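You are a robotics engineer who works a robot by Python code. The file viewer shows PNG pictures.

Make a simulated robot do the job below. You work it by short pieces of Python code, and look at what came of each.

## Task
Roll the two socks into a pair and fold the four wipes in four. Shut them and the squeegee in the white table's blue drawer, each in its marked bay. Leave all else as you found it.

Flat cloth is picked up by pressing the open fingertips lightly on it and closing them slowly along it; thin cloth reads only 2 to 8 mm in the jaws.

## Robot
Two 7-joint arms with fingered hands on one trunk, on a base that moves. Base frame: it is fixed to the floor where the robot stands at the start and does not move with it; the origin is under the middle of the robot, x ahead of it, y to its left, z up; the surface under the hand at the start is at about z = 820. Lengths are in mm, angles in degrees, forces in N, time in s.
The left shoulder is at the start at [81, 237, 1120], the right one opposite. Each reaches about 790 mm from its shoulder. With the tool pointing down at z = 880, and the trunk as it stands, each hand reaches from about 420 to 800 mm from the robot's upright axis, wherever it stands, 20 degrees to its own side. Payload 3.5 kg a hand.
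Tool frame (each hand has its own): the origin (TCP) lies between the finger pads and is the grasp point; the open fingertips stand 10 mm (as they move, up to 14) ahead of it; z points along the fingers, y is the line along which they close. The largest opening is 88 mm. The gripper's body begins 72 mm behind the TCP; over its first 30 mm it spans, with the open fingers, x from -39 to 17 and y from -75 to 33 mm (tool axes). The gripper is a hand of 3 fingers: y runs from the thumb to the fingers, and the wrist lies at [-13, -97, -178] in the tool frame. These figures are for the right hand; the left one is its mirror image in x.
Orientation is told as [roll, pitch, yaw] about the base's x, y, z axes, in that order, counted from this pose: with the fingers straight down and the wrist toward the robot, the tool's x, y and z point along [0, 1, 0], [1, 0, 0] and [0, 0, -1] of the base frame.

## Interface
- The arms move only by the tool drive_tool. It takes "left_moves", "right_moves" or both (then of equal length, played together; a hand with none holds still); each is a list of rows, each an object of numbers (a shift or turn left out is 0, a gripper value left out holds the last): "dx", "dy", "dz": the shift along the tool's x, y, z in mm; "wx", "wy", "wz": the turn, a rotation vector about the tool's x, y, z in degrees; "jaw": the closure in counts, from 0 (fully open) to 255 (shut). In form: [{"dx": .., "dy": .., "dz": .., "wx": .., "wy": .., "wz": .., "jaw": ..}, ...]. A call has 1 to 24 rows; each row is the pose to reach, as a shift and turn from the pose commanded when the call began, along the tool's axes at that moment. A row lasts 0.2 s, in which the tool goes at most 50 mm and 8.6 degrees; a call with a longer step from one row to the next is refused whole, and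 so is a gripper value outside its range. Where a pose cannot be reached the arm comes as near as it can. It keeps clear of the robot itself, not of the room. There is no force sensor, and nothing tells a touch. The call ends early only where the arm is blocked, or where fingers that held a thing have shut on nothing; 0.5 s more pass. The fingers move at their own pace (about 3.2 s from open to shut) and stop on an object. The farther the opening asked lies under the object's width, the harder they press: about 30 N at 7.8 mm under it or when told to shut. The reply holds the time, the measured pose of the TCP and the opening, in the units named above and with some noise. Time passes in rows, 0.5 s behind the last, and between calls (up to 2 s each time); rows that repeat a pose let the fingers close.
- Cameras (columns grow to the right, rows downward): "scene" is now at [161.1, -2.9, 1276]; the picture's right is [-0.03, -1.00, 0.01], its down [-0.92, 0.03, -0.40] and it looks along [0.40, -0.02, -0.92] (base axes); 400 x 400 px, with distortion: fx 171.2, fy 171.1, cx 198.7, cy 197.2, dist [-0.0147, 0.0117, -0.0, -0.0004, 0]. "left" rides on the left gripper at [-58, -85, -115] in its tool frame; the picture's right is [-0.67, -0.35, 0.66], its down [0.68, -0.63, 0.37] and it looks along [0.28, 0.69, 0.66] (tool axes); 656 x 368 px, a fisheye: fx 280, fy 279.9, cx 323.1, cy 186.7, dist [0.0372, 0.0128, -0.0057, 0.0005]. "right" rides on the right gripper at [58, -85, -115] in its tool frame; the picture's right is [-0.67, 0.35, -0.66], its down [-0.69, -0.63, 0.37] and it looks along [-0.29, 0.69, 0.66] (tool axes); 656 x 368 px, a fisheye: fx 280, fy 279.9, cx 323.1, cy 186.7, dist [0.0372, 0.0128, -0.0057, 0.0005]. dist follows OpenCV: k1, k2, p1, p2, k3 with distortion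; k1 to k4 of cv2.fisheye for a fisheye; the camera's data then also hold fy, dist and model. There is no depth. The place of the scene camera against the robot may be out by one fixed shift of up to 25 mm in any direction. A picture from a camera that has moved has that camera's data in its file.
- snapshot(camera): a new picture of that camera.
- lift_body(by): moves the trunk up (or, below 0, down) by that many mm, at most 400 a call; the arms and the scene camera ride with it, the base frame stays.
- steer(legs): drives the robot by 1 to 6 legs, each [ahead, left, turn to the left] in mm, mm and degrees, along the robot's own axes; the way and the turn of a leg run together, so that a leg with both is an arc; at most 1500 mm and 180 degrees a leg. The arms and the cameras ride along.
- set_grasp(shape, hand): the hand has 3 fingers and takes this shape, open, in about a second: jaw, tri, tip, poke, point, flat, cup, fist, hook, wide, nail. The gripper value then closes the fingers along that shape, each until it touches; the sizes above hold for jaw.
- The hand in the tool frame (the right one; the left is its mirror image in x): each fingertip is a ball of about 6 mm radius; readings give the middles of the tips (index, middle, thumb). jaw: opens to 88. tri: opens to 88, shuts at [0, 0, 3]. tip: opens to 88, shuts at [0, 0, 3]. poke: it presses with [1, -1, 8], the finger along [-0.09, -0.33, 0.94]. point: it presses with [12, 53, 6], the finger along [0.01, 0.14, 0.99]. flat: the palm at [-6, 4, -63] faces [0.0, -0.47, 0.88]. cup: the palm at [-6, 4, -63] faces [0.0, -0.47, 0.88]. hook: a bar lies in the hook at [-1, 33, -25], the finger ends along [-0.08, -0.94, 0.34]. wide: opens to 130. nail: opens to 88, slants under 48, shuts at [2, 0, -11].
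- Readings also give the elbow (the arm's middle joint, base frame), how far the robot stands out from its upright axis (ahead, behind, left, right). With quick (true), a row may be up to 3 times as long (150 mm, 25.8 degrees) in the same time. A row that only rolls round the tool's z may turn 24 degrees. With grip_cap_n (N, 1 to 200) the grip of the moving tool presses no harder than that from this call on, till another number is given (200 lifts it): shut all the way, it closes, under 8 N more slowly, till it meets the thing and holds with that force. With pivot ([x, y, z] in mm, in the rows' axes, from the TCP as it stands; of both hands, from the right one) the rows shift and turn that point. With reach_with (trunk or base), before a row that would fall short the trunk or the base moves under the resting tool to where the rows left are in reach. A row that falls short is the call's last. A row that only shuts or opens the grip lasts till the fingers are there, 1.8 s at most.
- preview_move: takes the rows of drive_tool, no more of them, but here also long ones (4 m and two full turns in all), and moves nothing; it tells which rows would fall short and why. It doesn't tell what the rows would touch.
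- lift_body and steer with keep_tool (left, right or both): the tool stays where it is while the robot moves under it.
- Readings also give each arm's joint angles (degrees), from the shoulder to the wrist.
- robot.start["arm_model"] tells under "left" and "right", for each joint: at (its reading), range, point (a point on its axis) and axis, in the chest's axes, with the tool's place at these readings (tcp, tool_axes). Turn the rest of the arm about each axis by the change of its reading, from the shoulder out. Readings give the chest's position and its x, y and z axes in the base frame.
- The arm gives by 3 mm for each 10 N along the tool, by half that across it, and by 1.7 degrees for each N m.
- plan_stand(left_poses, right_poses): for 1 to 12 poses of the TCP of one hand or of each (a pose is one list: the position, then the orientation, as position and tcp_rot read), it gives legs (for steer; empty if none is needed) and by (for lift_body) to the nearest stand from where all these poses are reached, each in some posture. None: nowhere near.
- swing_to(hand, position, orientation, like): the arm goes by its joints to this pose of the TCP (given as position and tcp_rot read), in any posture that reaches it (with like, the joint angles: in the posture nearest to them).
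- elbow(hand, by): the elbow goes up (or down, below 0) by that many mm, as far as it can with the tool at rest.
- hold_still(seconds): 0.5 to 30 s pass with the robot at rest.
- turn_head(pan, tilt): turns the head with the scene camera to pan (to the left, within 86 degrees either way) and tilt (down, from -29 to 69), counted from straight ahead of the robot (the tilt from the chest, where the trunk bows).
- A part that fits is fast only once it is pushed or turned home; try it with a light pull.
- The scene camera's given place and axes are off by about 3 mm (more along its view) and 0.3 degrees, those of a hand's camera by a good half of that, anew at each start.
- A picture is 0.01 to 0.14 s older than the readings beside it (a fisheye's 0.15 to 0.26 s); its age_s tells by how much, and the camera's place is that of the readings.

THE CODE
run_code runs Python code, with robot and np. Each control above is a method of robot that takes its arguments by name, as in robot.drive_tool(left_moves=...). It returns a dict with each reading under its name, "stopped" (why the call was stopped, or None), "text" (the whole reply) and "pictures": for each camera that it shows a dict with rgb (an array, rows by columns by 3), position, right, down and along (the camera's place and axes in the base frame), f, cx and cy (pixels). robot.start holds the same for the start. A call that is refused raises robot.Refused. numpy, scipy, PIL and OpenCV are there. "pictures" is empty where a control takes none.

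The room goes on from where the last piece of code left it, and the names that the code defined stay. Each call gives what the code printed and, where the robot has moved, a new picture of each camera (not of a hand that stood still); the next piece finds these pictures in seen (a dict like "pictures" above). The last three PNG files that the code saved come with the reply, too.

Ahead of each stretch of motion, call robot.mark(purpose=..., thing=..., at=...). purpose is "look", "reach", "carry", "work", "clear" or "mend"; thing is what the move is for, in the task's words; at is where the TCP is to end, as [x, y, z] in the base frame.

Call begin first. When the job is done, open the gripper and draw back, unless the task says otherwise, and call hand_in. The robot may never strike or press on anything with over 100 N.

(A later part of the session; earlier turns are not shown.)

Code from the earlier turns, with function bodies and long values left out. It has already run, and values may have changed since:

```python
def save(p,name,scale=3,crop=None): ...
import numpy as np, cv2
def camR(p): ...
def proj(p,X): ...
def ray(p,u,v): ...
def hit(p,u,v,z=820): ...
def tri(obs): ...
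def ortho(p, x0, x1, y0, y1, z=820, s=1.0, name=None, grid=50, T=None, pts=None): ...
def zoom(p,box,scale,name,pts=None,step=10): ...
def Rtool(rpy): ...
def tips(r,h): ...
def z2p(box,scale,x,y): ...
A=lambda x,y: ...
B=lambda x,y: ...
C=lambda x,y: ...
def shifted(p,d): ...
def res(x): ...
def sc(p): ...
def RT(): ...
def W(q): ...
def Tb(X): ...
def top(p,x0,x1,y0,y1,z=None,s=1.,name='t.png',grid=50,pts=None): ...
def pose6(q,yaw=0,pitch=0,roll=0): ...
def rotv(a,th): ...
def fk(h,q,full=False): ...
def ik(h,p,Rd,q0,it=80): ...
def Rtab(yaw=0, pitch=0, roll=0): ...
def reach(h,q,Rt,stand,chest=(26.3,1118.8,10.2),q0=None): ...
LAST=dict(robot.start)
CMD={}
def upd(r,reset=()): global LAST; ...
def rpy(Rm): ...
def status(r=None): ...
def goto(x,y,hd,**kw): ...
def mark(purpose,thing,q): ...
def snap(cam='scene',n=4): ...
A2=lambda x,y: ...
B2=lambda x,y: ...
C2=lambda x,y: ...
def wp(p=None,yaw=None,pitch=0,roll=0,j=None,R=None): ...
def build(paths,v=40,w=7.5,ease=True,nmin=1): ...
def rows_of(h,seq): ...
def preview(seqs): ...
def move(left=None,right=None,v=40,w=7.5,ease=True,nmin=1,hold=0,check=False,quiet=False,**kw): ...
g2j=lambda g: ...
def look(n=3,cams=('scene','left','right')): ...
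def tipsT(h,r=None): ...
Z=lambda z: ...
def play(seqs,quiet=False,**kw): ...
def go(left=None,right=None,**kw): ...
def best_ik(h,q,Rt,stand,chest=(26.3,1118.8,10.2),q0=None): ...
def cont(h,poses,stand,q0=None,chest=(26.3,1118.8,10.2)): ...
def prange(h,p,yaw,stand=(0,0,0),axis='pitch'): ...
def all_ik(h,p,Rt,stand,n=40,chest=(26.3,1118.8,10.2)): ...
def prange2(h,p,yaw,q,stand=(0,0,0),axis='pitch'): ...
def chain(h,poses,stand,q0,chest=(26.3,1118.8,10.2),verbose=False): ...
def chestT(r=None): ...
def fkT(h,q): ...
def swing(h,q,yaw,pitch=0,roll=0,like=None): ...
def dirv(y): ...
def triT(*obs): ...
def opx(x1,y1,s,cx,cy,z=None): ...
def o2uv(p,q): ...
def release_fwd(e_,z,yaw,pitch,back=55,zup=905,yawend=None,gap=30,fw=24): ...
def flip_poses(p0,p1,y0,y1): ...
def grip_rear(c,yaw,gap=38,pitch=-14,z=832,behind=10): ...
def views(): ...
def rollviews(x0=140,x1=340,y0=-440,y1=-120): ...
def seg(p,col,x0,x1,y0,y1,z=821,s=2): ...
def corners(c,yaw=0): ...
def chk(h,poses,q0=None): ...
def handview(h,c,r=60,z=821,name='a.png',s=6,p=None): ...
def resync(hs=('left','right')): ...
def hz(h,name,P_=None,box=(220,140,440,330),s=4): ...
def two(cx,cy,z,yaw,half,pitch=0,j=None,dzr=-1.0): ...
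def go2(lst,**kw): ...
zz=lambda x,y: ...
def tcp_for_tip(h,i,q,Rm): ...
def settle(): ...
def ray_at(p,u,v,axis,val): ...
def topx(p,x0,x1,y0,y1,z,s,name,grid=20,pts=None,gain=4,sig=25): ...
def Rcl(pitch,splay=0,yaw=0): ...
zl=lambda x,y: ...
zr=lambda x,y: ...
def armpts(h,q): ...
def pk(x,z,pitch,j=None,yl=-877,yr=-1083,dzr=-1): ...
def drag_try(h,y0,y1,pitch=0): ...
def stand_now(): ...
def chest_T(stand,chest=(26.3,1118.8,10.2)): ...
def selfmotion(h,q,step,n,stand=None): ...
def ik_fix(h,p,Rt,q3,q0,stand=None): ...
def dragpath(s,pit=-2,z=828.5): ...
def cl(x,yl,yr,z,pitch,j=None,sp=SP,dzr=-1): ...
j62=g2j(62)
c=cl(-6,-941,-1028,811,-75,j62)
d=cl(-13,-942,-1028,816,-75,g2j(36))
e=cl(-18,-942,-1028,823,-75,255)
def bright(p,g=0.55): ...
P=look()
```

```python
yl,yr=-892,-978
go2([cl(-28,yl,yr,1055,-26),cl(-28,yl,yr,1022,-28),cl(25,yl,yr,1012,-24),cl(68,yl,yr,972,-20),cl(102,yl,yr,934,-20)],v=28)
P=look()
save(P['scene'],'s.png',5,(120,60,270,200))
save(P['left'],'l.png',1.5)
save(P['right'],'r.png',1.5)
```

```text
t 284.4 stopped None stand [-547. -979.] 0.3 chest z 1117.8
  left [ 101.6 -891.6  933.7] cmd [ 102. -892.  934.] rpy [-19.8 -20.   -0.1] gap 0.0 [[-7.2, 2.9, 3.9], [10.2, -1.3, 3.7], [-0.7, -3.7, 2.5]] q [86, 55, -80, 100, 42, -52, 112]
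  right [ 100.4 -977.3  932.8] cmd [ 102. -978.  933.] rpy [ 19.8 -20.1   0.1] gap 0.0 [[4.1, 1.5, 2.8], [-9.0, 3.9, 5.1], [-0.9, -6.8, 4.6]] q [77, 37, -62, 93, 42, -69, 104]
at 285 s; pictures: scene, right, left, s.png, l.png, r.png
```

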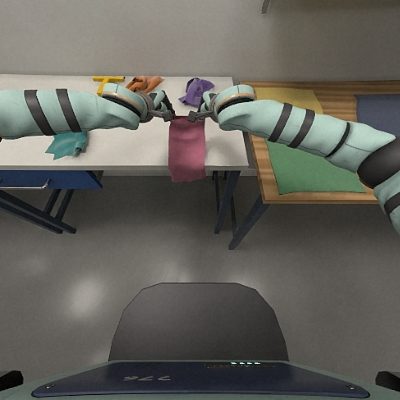

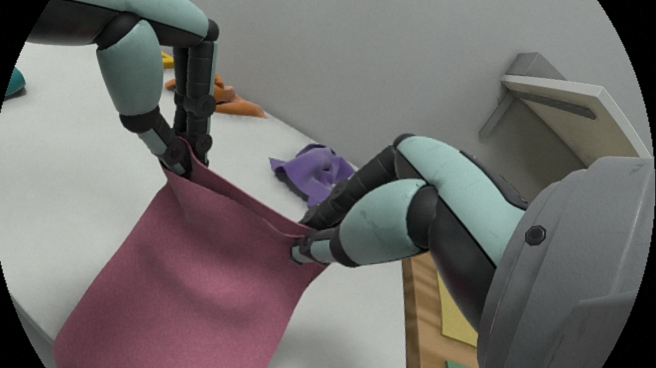

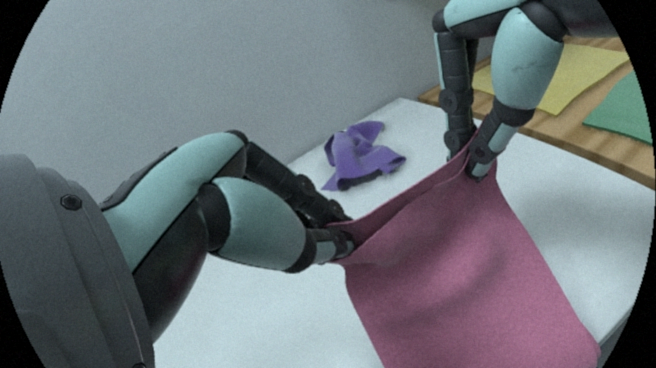

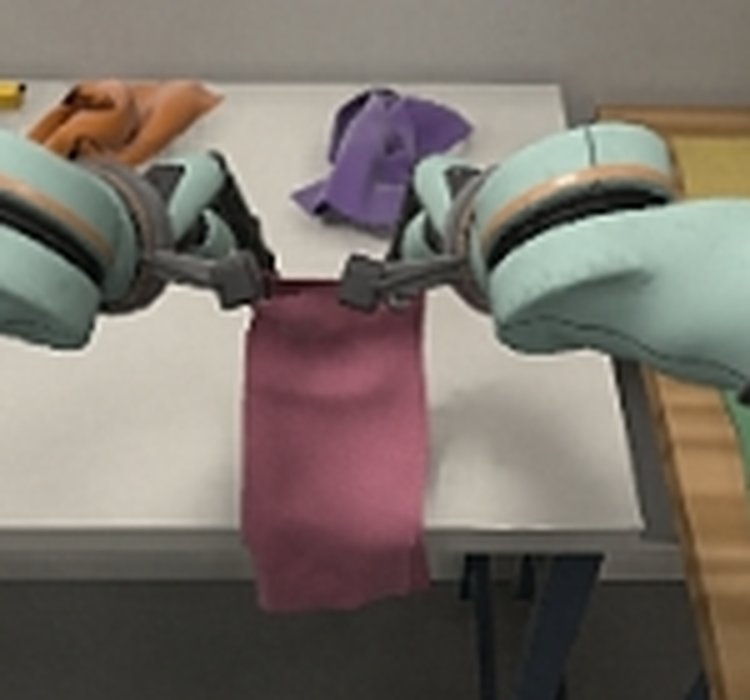

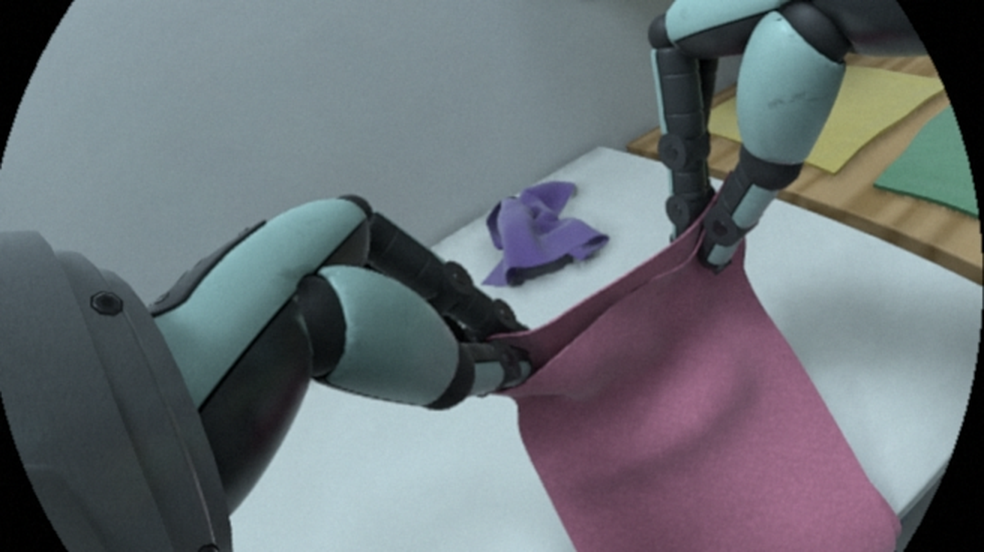

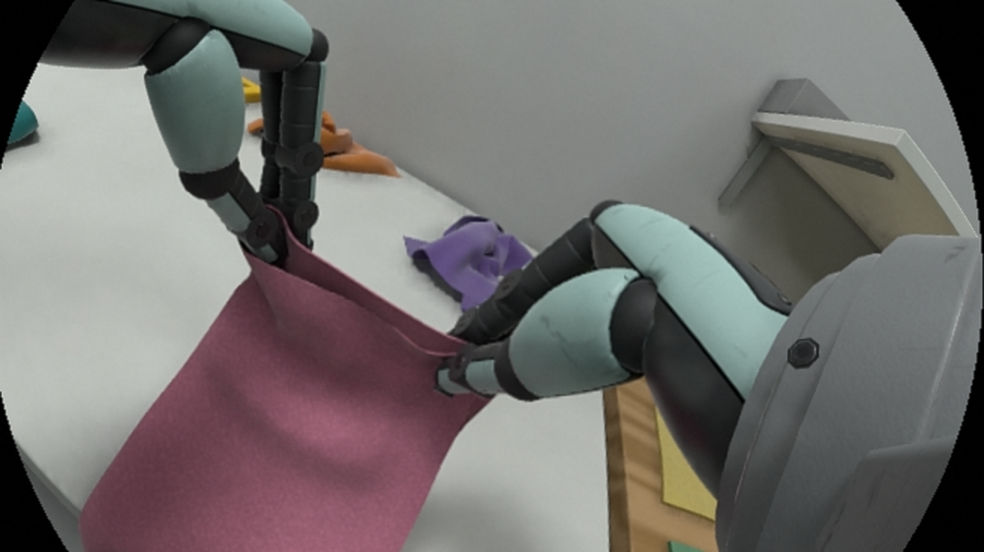

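```python
go2([cl(130,yl,yr,926,-20),cl(152,yl,yr,922,-20)],v=20)
P=look()
top(P['scene'],-80,220,-1080,-800,s=3,name='a.png',grid=20)
save(P['left'],'l.png',1.5)
save(P['right'],'r.png',1.5)
```

```text
t 285.8 stopped None stand [-547. -979.] 0.3 chest z 1118.2
  left [ 152.  -891.9  922.6] cmd [ 152. -892.  922.] rpy [-19.8 -20.   -0.1] gap 0.0 [[-7.2, 2.9, 3.9], [10.2, -1.3, 3.7], [-0.7, -3.7, 2.5]] q [88, 49, -83, 84, 43, -42, 104]
  right [ 151.3 -977.6  921.7] cmd [ 152. -978.  921.] rpy [ 19.9 -20.    0.1] gap 0.0 [[4.1, 1.5, 2.8], [-9.0, 3.9, 5.1], [-0.9, -6.8, 4.6]] q [80, 33, -64, 78, 42, -57, 96]
at 286 s; pictures: scene, right, left, a.png, l.png, r.png
```

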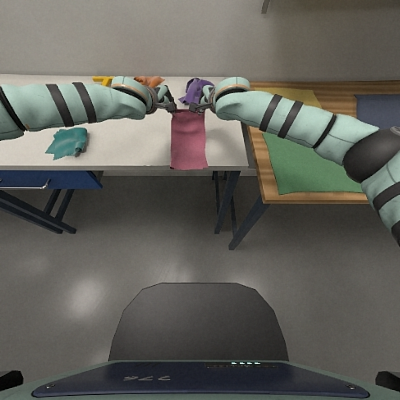

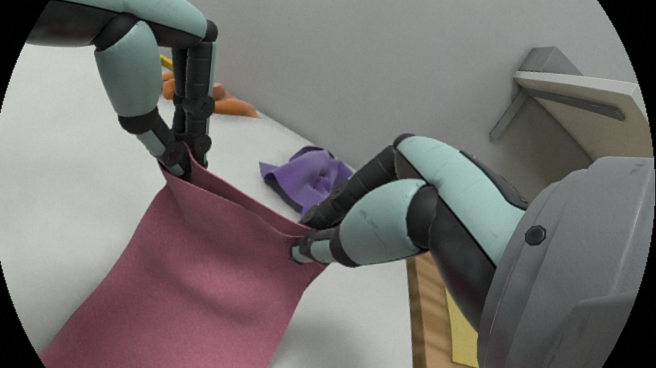

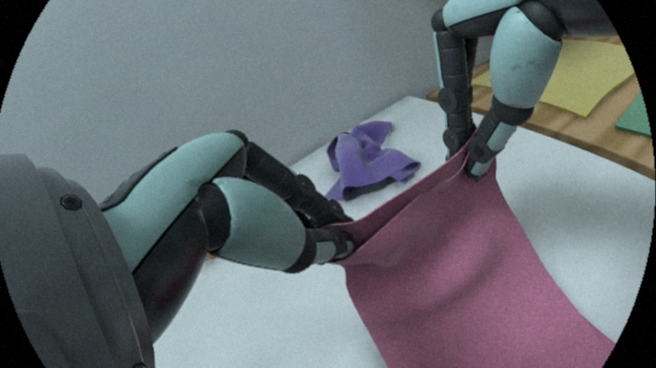

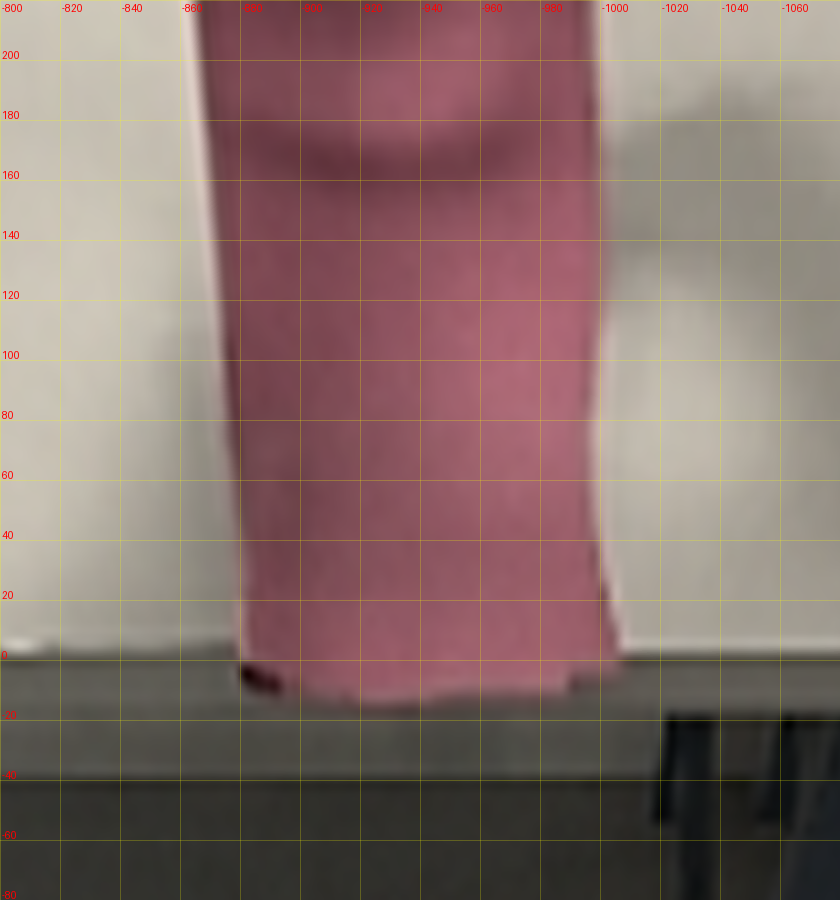

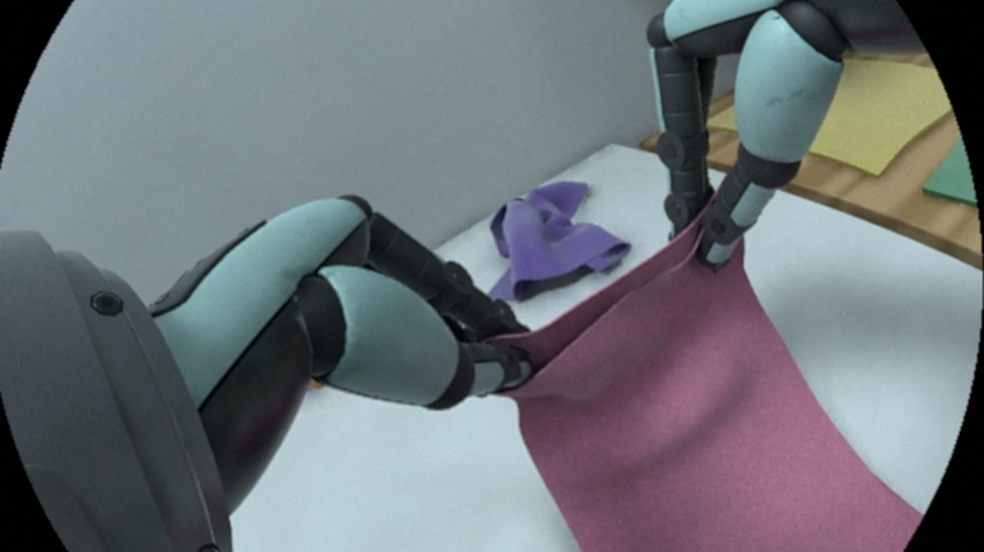

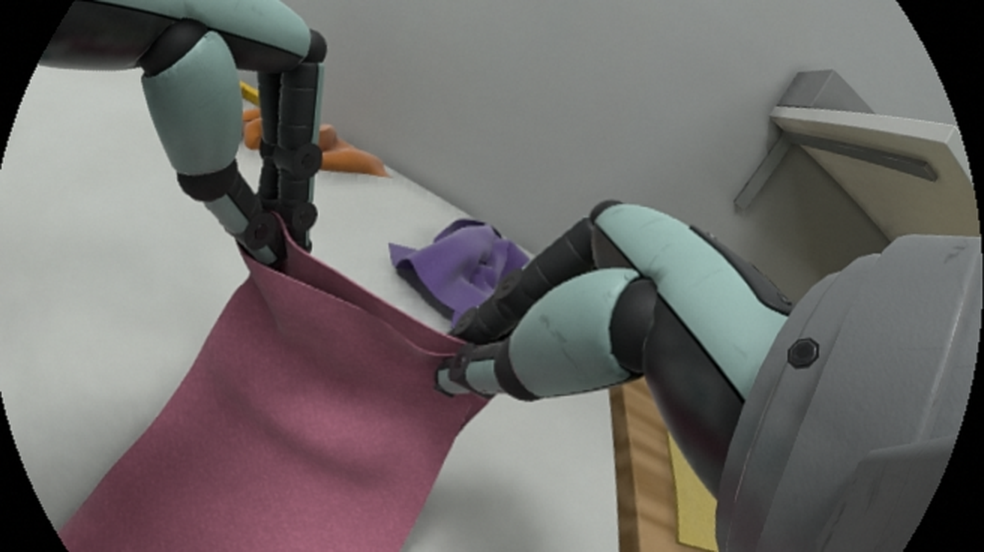

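```python
yl,yr=-897,-983
go2([cl(120,-893,-979,920,-26),cl(80,-895,-981,902,-38),cl(42,yl,yr,874,-52),cl(16,yl,yr,850,-62)],v=24)
P=look()
top(P['scene'],-80,220,-1080,-800,s=3,name='a.png',grid=20)
save(bright(P['left'],.7),'l.png',1.5)
save(bright(P['right'],.7),'r.png',1.5)
```

```text
t 288.1 stopped None stand [-547. -979.] 0.3 chest z 1118.6
  left [  16.  -896.8  850. ] cmd [  16. -897.  850.] rpy [-19.9 -61.9  -0.1] gap 0.0 [[-7.0, 2.2, 4.1], [10.2, -1.3, 3.7], [-0.7, -4.6, 2.2]] q [49, 45, -76, 104, -42, -73, 146]
  right [  14.8 -982.5  849.4] cmd [  16. -983.  849.] rpy [ 20.  -62.1  -0.1] gap 0.0 [[3.8, 1.0, 2.7], [-9.1, 1.8, 4.7], [-0.6, -7.7, 4.7]] q [48, 31, -71, 98, -42, -72, 136]
at 288 s; pictures: scene, right, left, a.png, l.png, r.png
```

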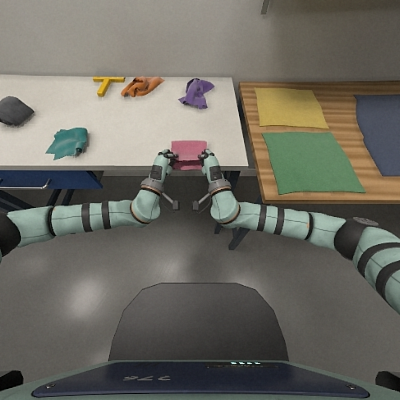

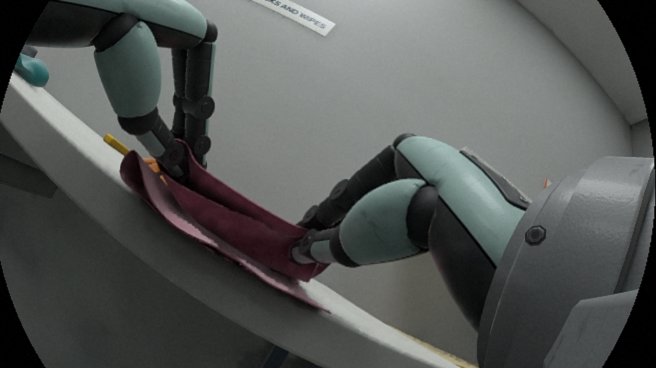

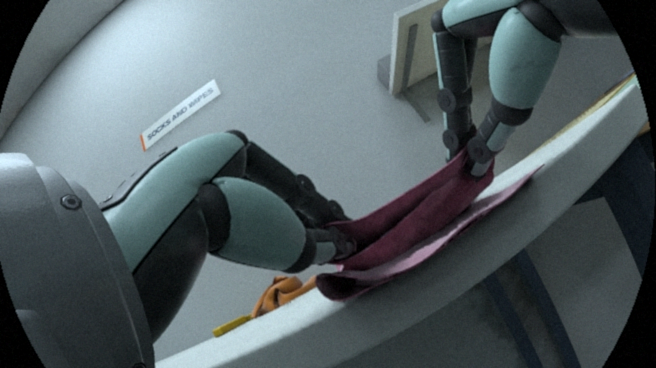

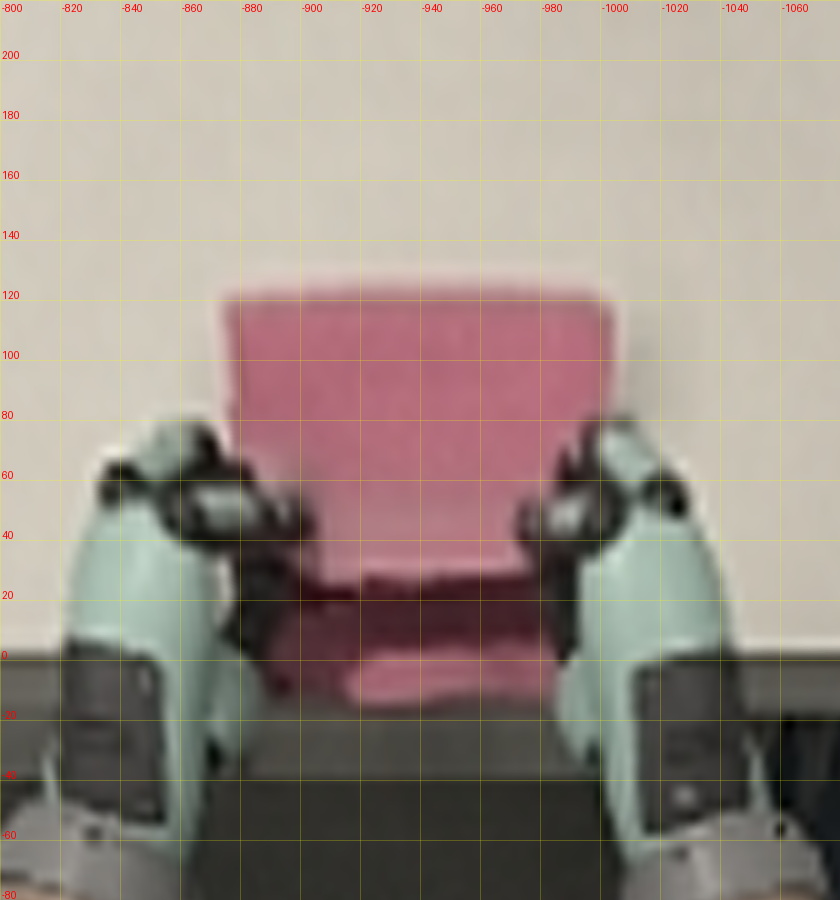

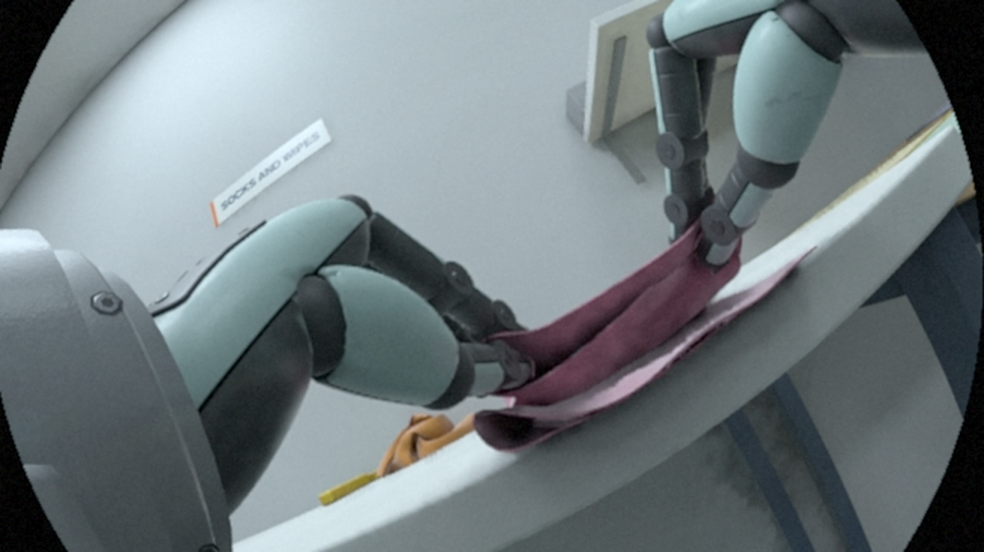

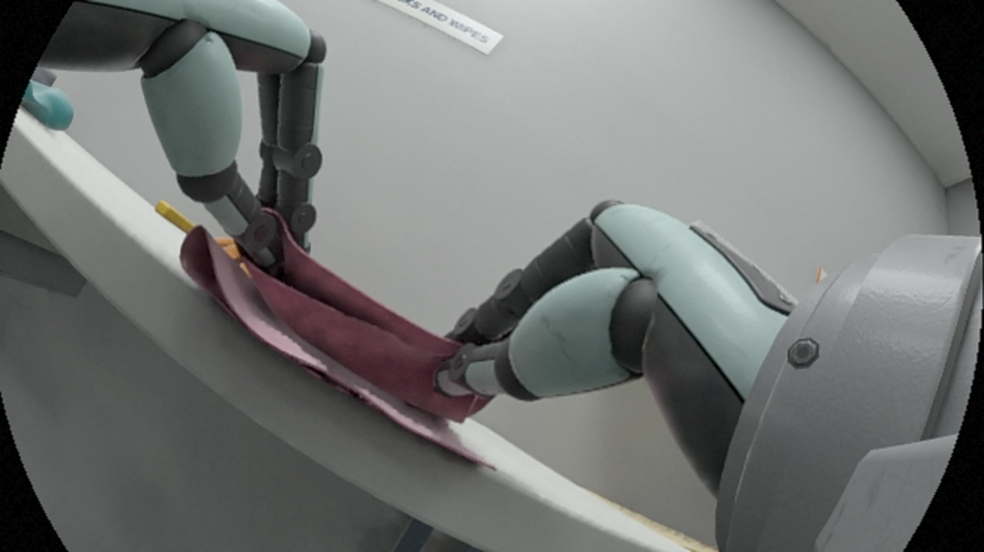

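```python
go2([cl(8,yl,yr,841,-62)],v=15,quiet=True)
mark('clear','pink wipe',(-40,-940,860))
def along(h,d,dy=0,j=None):
    p,Rm=CMD[h]; return wp(p+Rm[:,2]*d+Rm[:,1]*dy,R=Rm,j=j)
go([along('left',0,4,g2j(16))],hold=1,grip_cap_n=200,quiet=True)
go([along('left',-16,4,g2j(18)),along('left',-34,4,g2j(24))],v=14)
P=look()
top(P['scene'],-80,220,-1080,-800,s=3,name='a.png',grid=20)
save(bright(P['left'],.7),'l.png',1.5)
save(bright(P['right'],.7),'r.png',1.5)
```

```text
t 291.9 stopped None stand [-547. -979.] 0.3 chest z 1118.5
  left [ -15.8 -886.9  863.5] cmd [ -16.5 -885.4  863.1] rpy [-20.5 -62.    0.5] gap 25.7 [[-4.6, 17.8, 3.5], [9.5, 18.4, 2.8], [-5.0, -19.5, 2.9]] q [46, 49, -74, 112, -41, -76, 143]
  right [   5.9 -980.4  840.6] cmd [   8. -983.  840.] rpy [ 20.3 -61.9  -0.2] gap 0.0 [[5.1, 0.7, 3.0], [-9.1, 1.8, 4.7], [-0.2, -8.2, 4.0]] q [46, 31, -71, 98, -44, -72, 137]
at 292 s; pictures: scene, right, left, a.png, l.png, r.png
```

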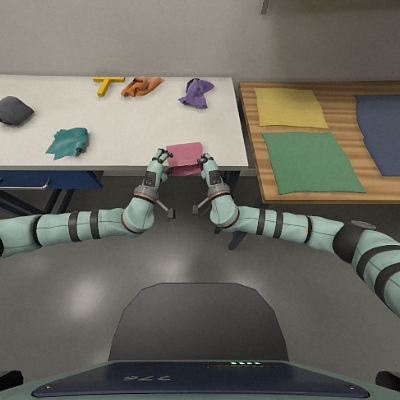

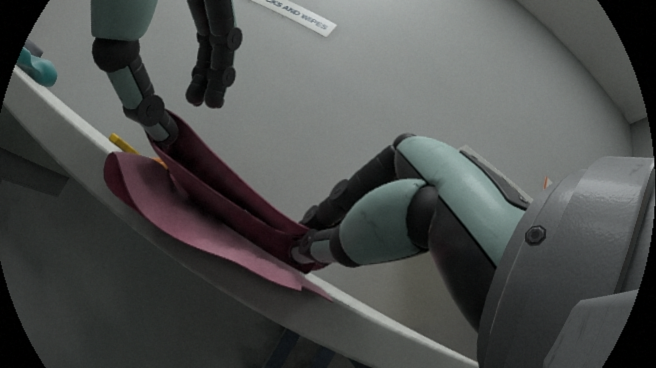

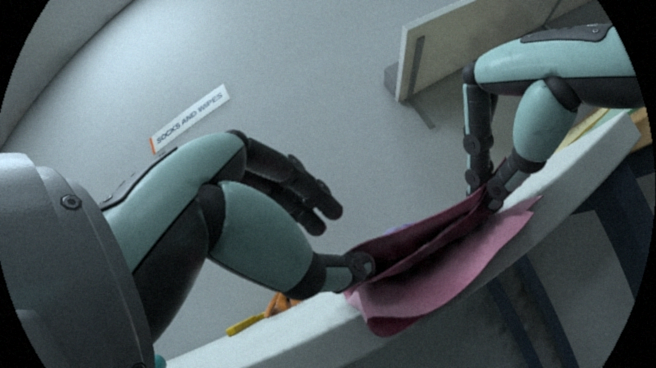

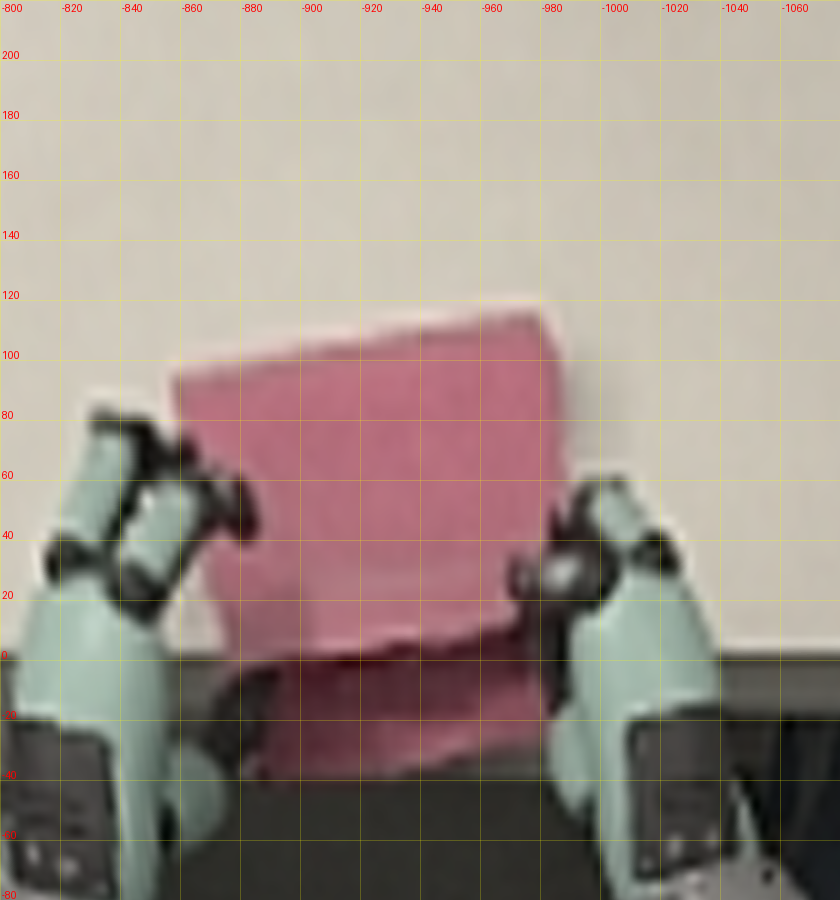

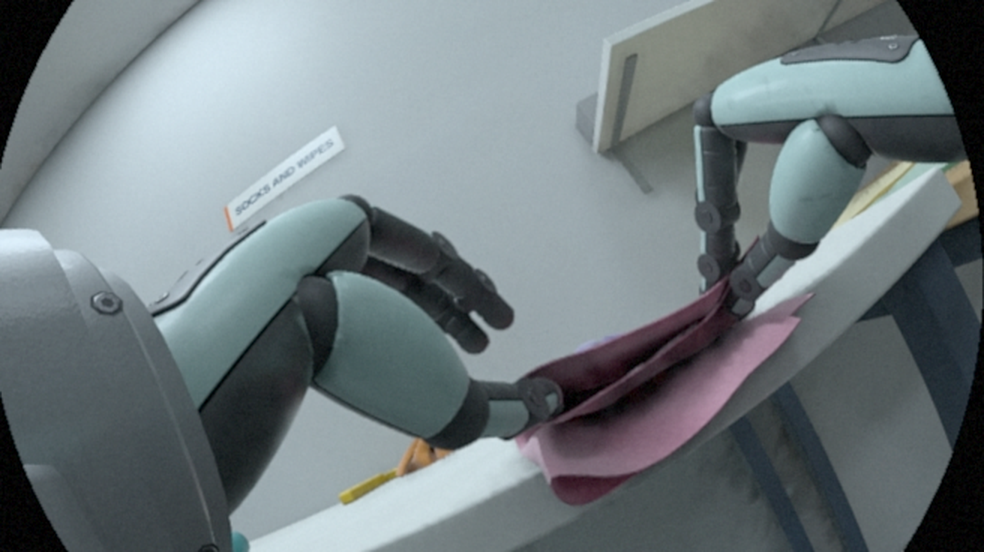

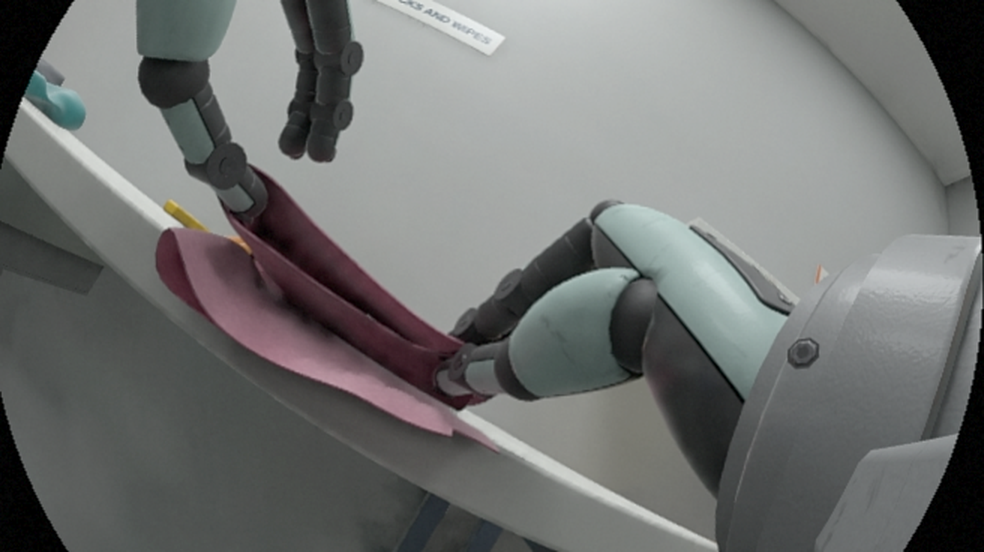

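```python
go([wp((-8,-899,860),R=Rcl(-58,-25)),wp((-24,-904,863),R=Rcl(-48,-27)),wp((-44,-905,872),R=Rcl(-42,-27))],v=12,w=5)
P=look()
top(P['scene'],-80,220,-1080,-800,s=3,name='a.png',grid=20)
save(bright(P['left'],.7),'l.png',1.5)
save(bright(P['right'],.7),'r.png',1.5)
```

```text
t 293.9 stopped None stand [-547. -979.] 0.3 chest z 1118.2
  left [ -44.4 -905.2  871.8] cmd [ -44. -905.  872.] rpy [-27.2 -41.8   0.1] gap 27.1 [[-4.6, 17.8, 3.5], [9.5, 18.4, 2.8], [-0.3, -18.7, 2.0]] q [51, 55, -73, 126, -14, -70, 135]
  right [   7.3 -982.7  840.2] cmd [   8. -983.  840.] rpy [ 19.9 -62.   -0. ] gap 0.0 [[3.3, 1.1, 3.1], [-9.1, 1.8, 4.7], [-0.2, -8.2, 4.0]] q [46, 31, -71, 98, -44, -73, 137]
at 294 s; pictures: scene, left, a.png, l.png, r.png
```

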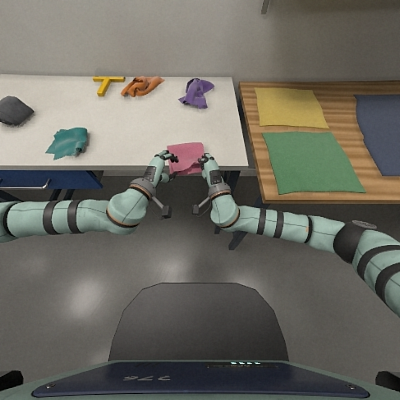

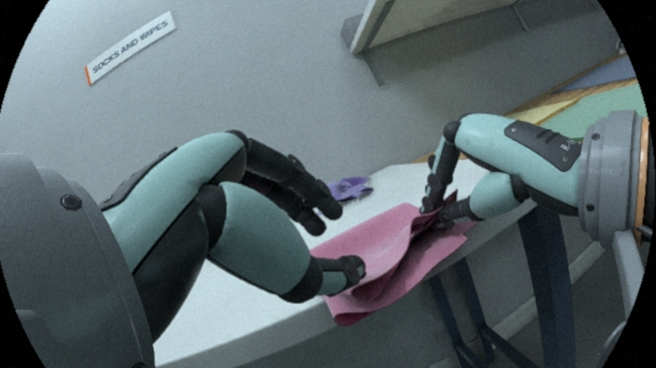

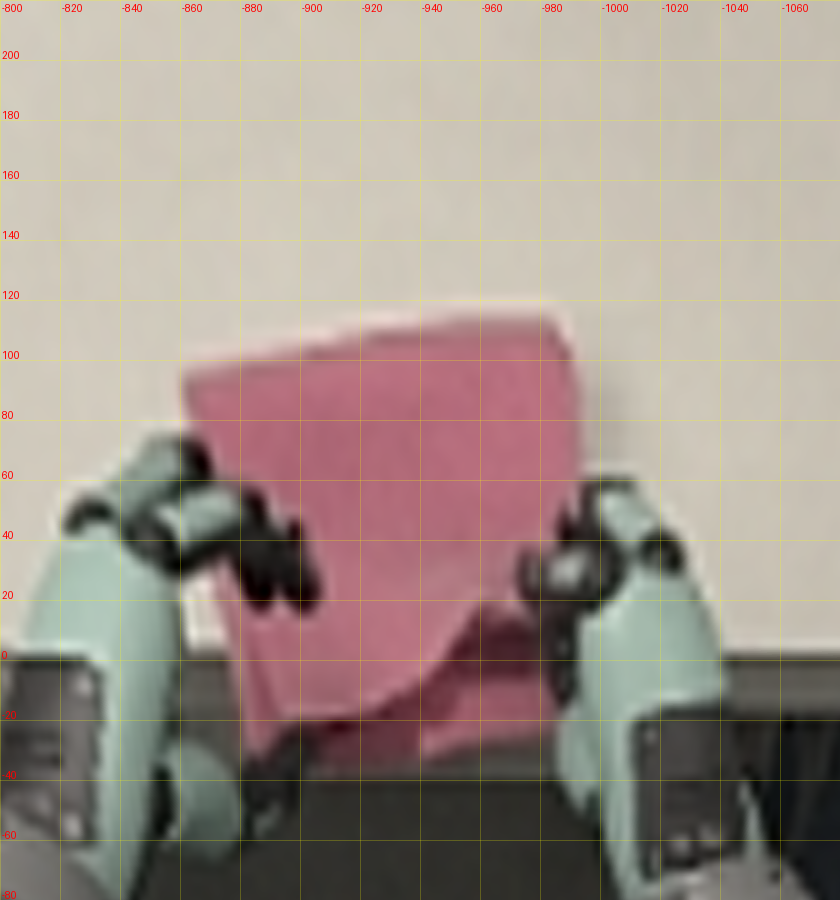

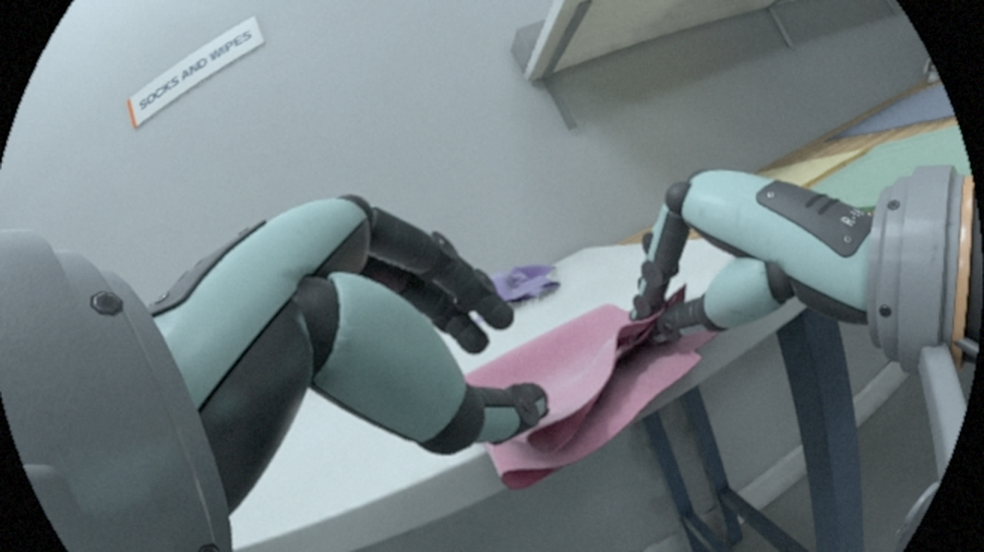

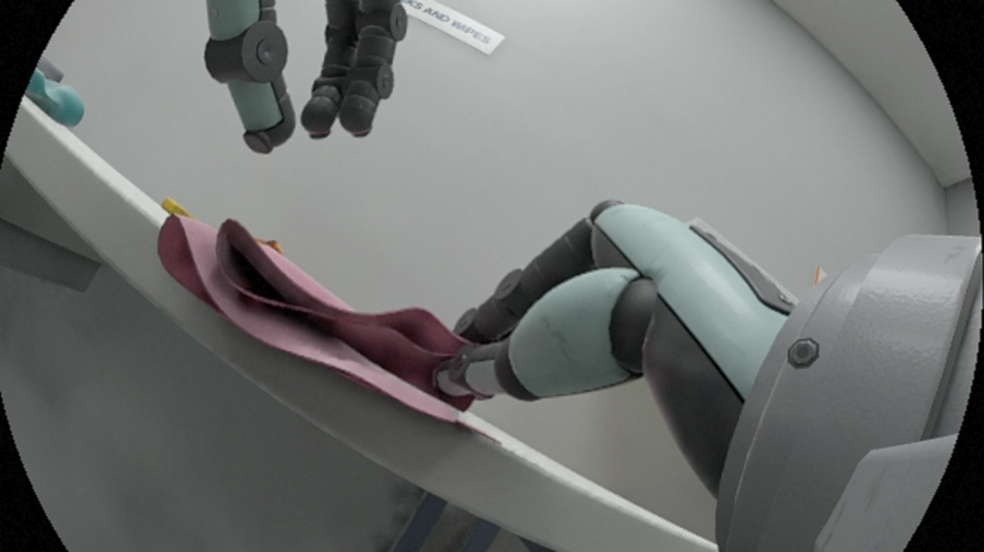

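```python
go(right=[wp((0,-991,840),R=Rcl(-60,20))],v=12,quiet=True)
go(right=[along('right',0,5,g2j(18))],hold=1,grip_cap_n=200,quiet=True)
go([wp((-56,-895,878),R=Rcl(-42,-22)),wp((-75,-870,890),R=Rcl(-42,-12))],[wp((-4,-1016,850),R=Rcl(-48,22),j=g2j(22)),wp((-25,-1045,868),R=Rcl(-40,20),j=g2j(26))],v=14,w=5)
P=look()
top(P['scene'],-80,220,-1080,-800,s=3,name='a.png',grid=20)
save(bright(P['left'],.7),'l.png',1.5)
save(bright(P['right'],.7),'r.png',1.5)
```

```text
t 299.5 stopped None stand [-547. -979.] 0.3 chest z 1118.2
  left [ -75.2 -870.4  889.8] cmd [ -75. -870.  890.] rpy [-12.1 -41.8   0.1] gap 27.1 [[-4.6, 17.8, 3.5], [9.5, 18.4, 2.8], [-0.3, -18.7, 2.0]] q [48, 55, -70, 137, 0, -95, 126]
  right [  -25.4 -1044.4   867.6] cmd [  -25. -1045.   868.] rpy [ 20.2 -40.1   0.1] gap 24.7 [[5.2, 19.4, 2.9], [-10.1, 18.7, 2.6], [-0.6, -19.1, 2.8]] q [46, 48, -63, 123, -6, -74, 120]
at 300 s; pictures: scene, right, left, a.png, l.png, r.png
```

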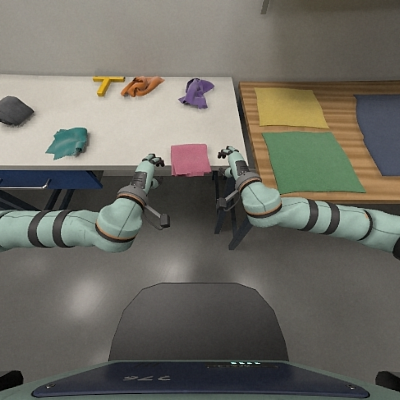

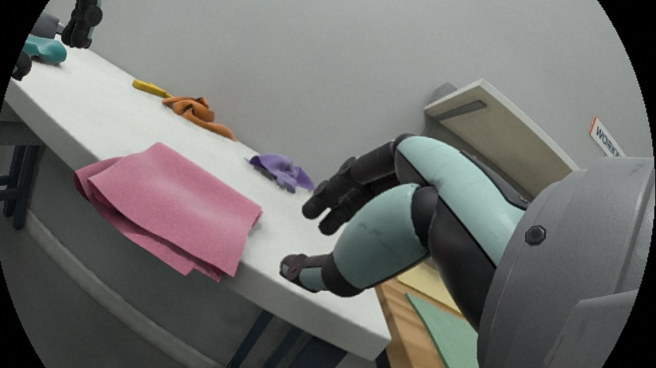

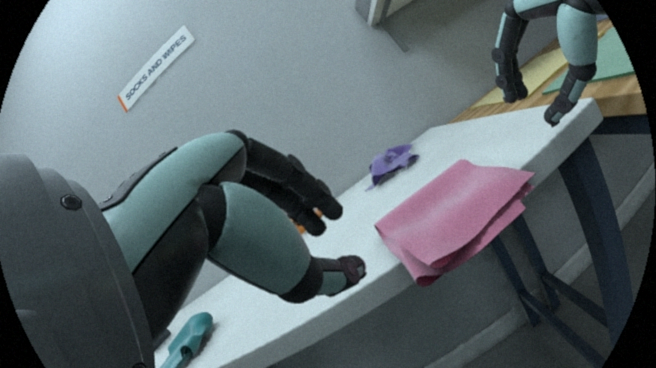

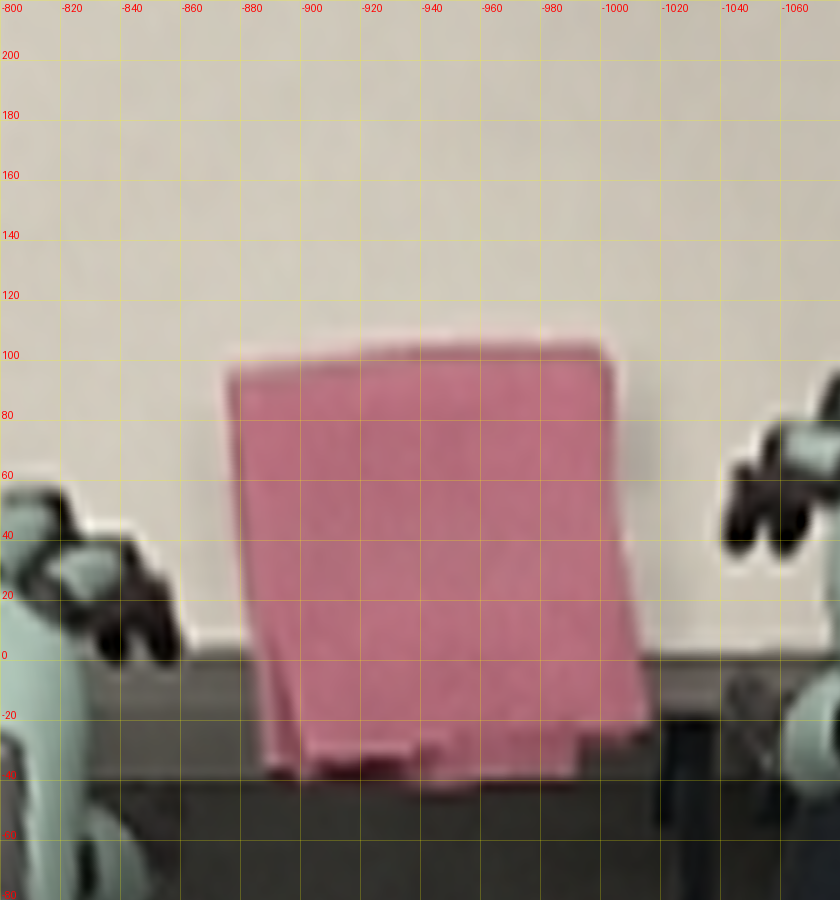

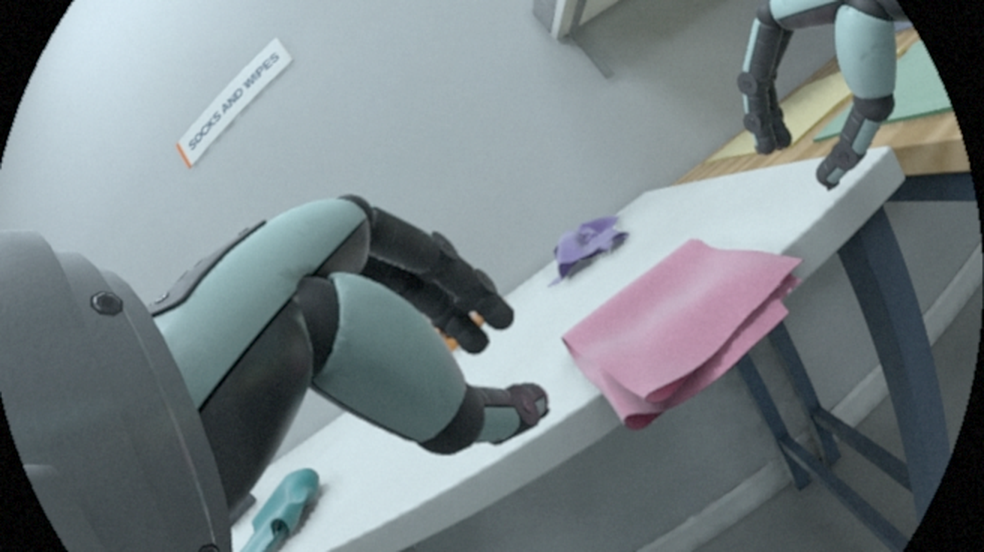

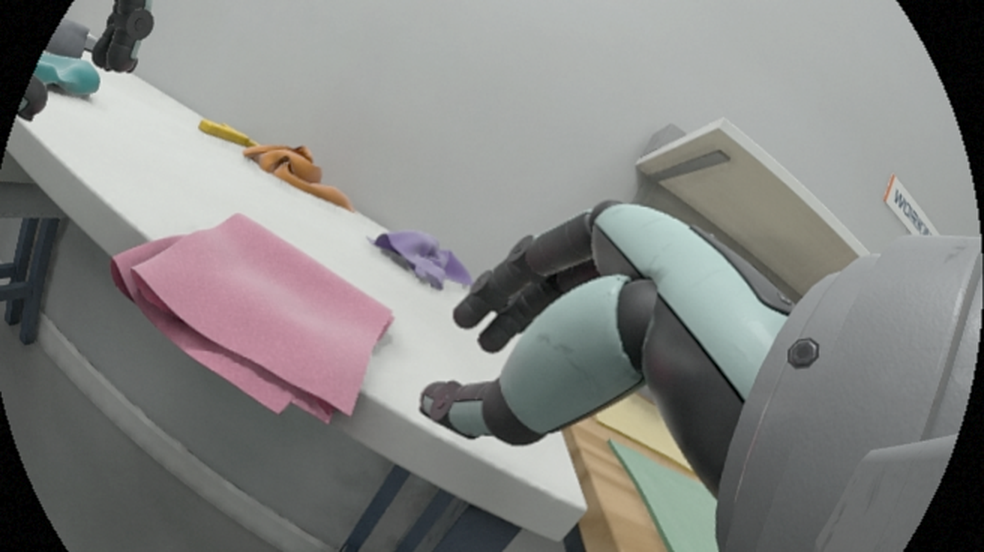

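```python
def hookpose(bx,by,bz,pitch=-60,yaw=0,h='left'):
    Rm=Rtab(yaw,pitch); return np.array([bx,by,bz])-Rm@np.array([1 if h=='left' else -1,33,-25.]),Rm
for st in[(-560,-780,0),(-600,-760,0),(-620,-720,0),(-600,-760,15)]:
    q0=LAST['left_joint angles']; print(st)
    for p,Rm in [(np.array([-100,-600,860.]),Rtab(10,-50))]+[hookpose(x,-350,755) for x in(-80,-37,-120,-200,-280,-360,-420)]:
        q0,e,mg=best_ik('left',p,Rm,st,q0=q0); print('  ',np.round(p),np.round(q0),round(e,1),round(mg))
P=look(4,('scene',)); zoom(P['scene'],(0,140,140,240),7,'a.png')
print({k:v for k,v in LAST.items() if 'stand' in k or 'out' in k})
```

```text
(-560, -780, 0)
   [-100. -600.  860.] [  37.   51.  -70.  131.   -9. -114.  130.] 0.0 13
   [ -75. -351.  714.] [  4.  57. -38.  83. -81. -58. 169.] 32.5 3
   [ -32. -351.  714.] [ 12.  55. -40.  76. -81. -54. 169.] 32.5 3
   [-115. -351.  714.] [ -2.  59. -37.  88. -80. -62. 169.] 34.7 3
   [-195. -351.  714.] [-16.  63. -35.  96. -80. -69. 169.] 46.9 3
   [-275. -351.  714.] [-29.  65. -33. 101. -80. -78. 169.] 68.3 3
   [-355. -351.  714.] [-42.  68. -33. 103. -80. -87. 169.] 97.1 3
   [-415. -351.  714.] [-50.  70. -34. 102. -80. -94. 169.] 122.0 3
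(-600, -760, 0)
   [-100. -600.  860.] [  42.   47.  -69.  124.   -6. -111.  129.] 0.0 20
   [ -75. -351.  714.] [  7.  47. -27.  77. -98. -45. 169.] 21.7 3
   [ -32. -351.  714.] [ 14.  45. -29.  70. -98. -43. 169.] 25.0 3
   [-115. -351.  714.] [  0.  48. -26.  83. -97. -48. 169.] 20.9 3
   [-195. -351.  714.] [-14.  50. -23.  92. -97. -54. 169.] 27.6 3
   [-275. -351.  714.] [-27.  53. -22.  99. -97. -61. 169.] 45.0 3
   [-355. -351.  714.] [-40.  55. -21. 102. -97. -69. 169.] 71.4 3
   [-415. -351.  714.] [-50.  57. -21. 103. -97. -76. 169.] 95.7 3
(-620, -720, 0)
   [-100. -600.  860.] [  46.   39.  -69.  117.   -4. -112.  127.] 0.0 27
   [ -75. -351.  714.] [ 15.  46. -38.  75. -90. -52. 169.] 0.6 3
   [ -32. -351.  714.] [ 22.  44. -39.  68. -90. -49. 169.] 4.8 3
   [-115. -351.  714.] [  8.  48. -37.  82. -89. -55. 168.] 0.0 4
   [-195. -351.  714.] [ -4.  52. -36.  92. -89. -61. 168.] 0.3 4
   [-275. -351.  714.] [-16.  54. -36. 100. -90. -69. 169.] 5.3 3
   [-355. -351.  714.] [-27.  59. -40. 103. -86. -81. 169.] 28.3 3
   [-415. -351.  714.] [-35.  61. -41. 104. -86. -88. 169.] 49.4 3
(-600, -760, 15)
   [-100. -600.  860.] [  54.   33.  -75.  112.   -7. -100.  123.] 0.0 32
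   [ -75. -351.  714.] [ 35.  44. -60.  67. -82. -52. 169.] 22.5 3
   [ -32. -351.  714.] [ 40.  40. -61.  58. -82. -48. 169.] 29.3 3
   [-115. -351.  714.] [ 24.  44. -48.  74. -95. -47. 169.] 12.1 3
   [-195. -351.  714.] [ 15.  52. -51.  87. -90. -56. 169.] 7.2 3
   [-275. -351.  714.] [ -2.  56. -41.  95. -97. -57. 169.] 24.0 3
   [-355. -351.  714.] [-15.  61. -40. 101. -96. -65. 169.] 39.7 3
   [-415. -351.  714.] [-24.  65. -40. 104. -95. -72. 169.] 52.9 3
{"left joints allow a turn about the tool's z of": [240.0, -80.0], "right joints allow a turn about the tool's z of": [80.0, -290.0], 'stands out': [550.0, 260.0, 500.0, 480.0]}
at 300 s; pictures: a.png
```

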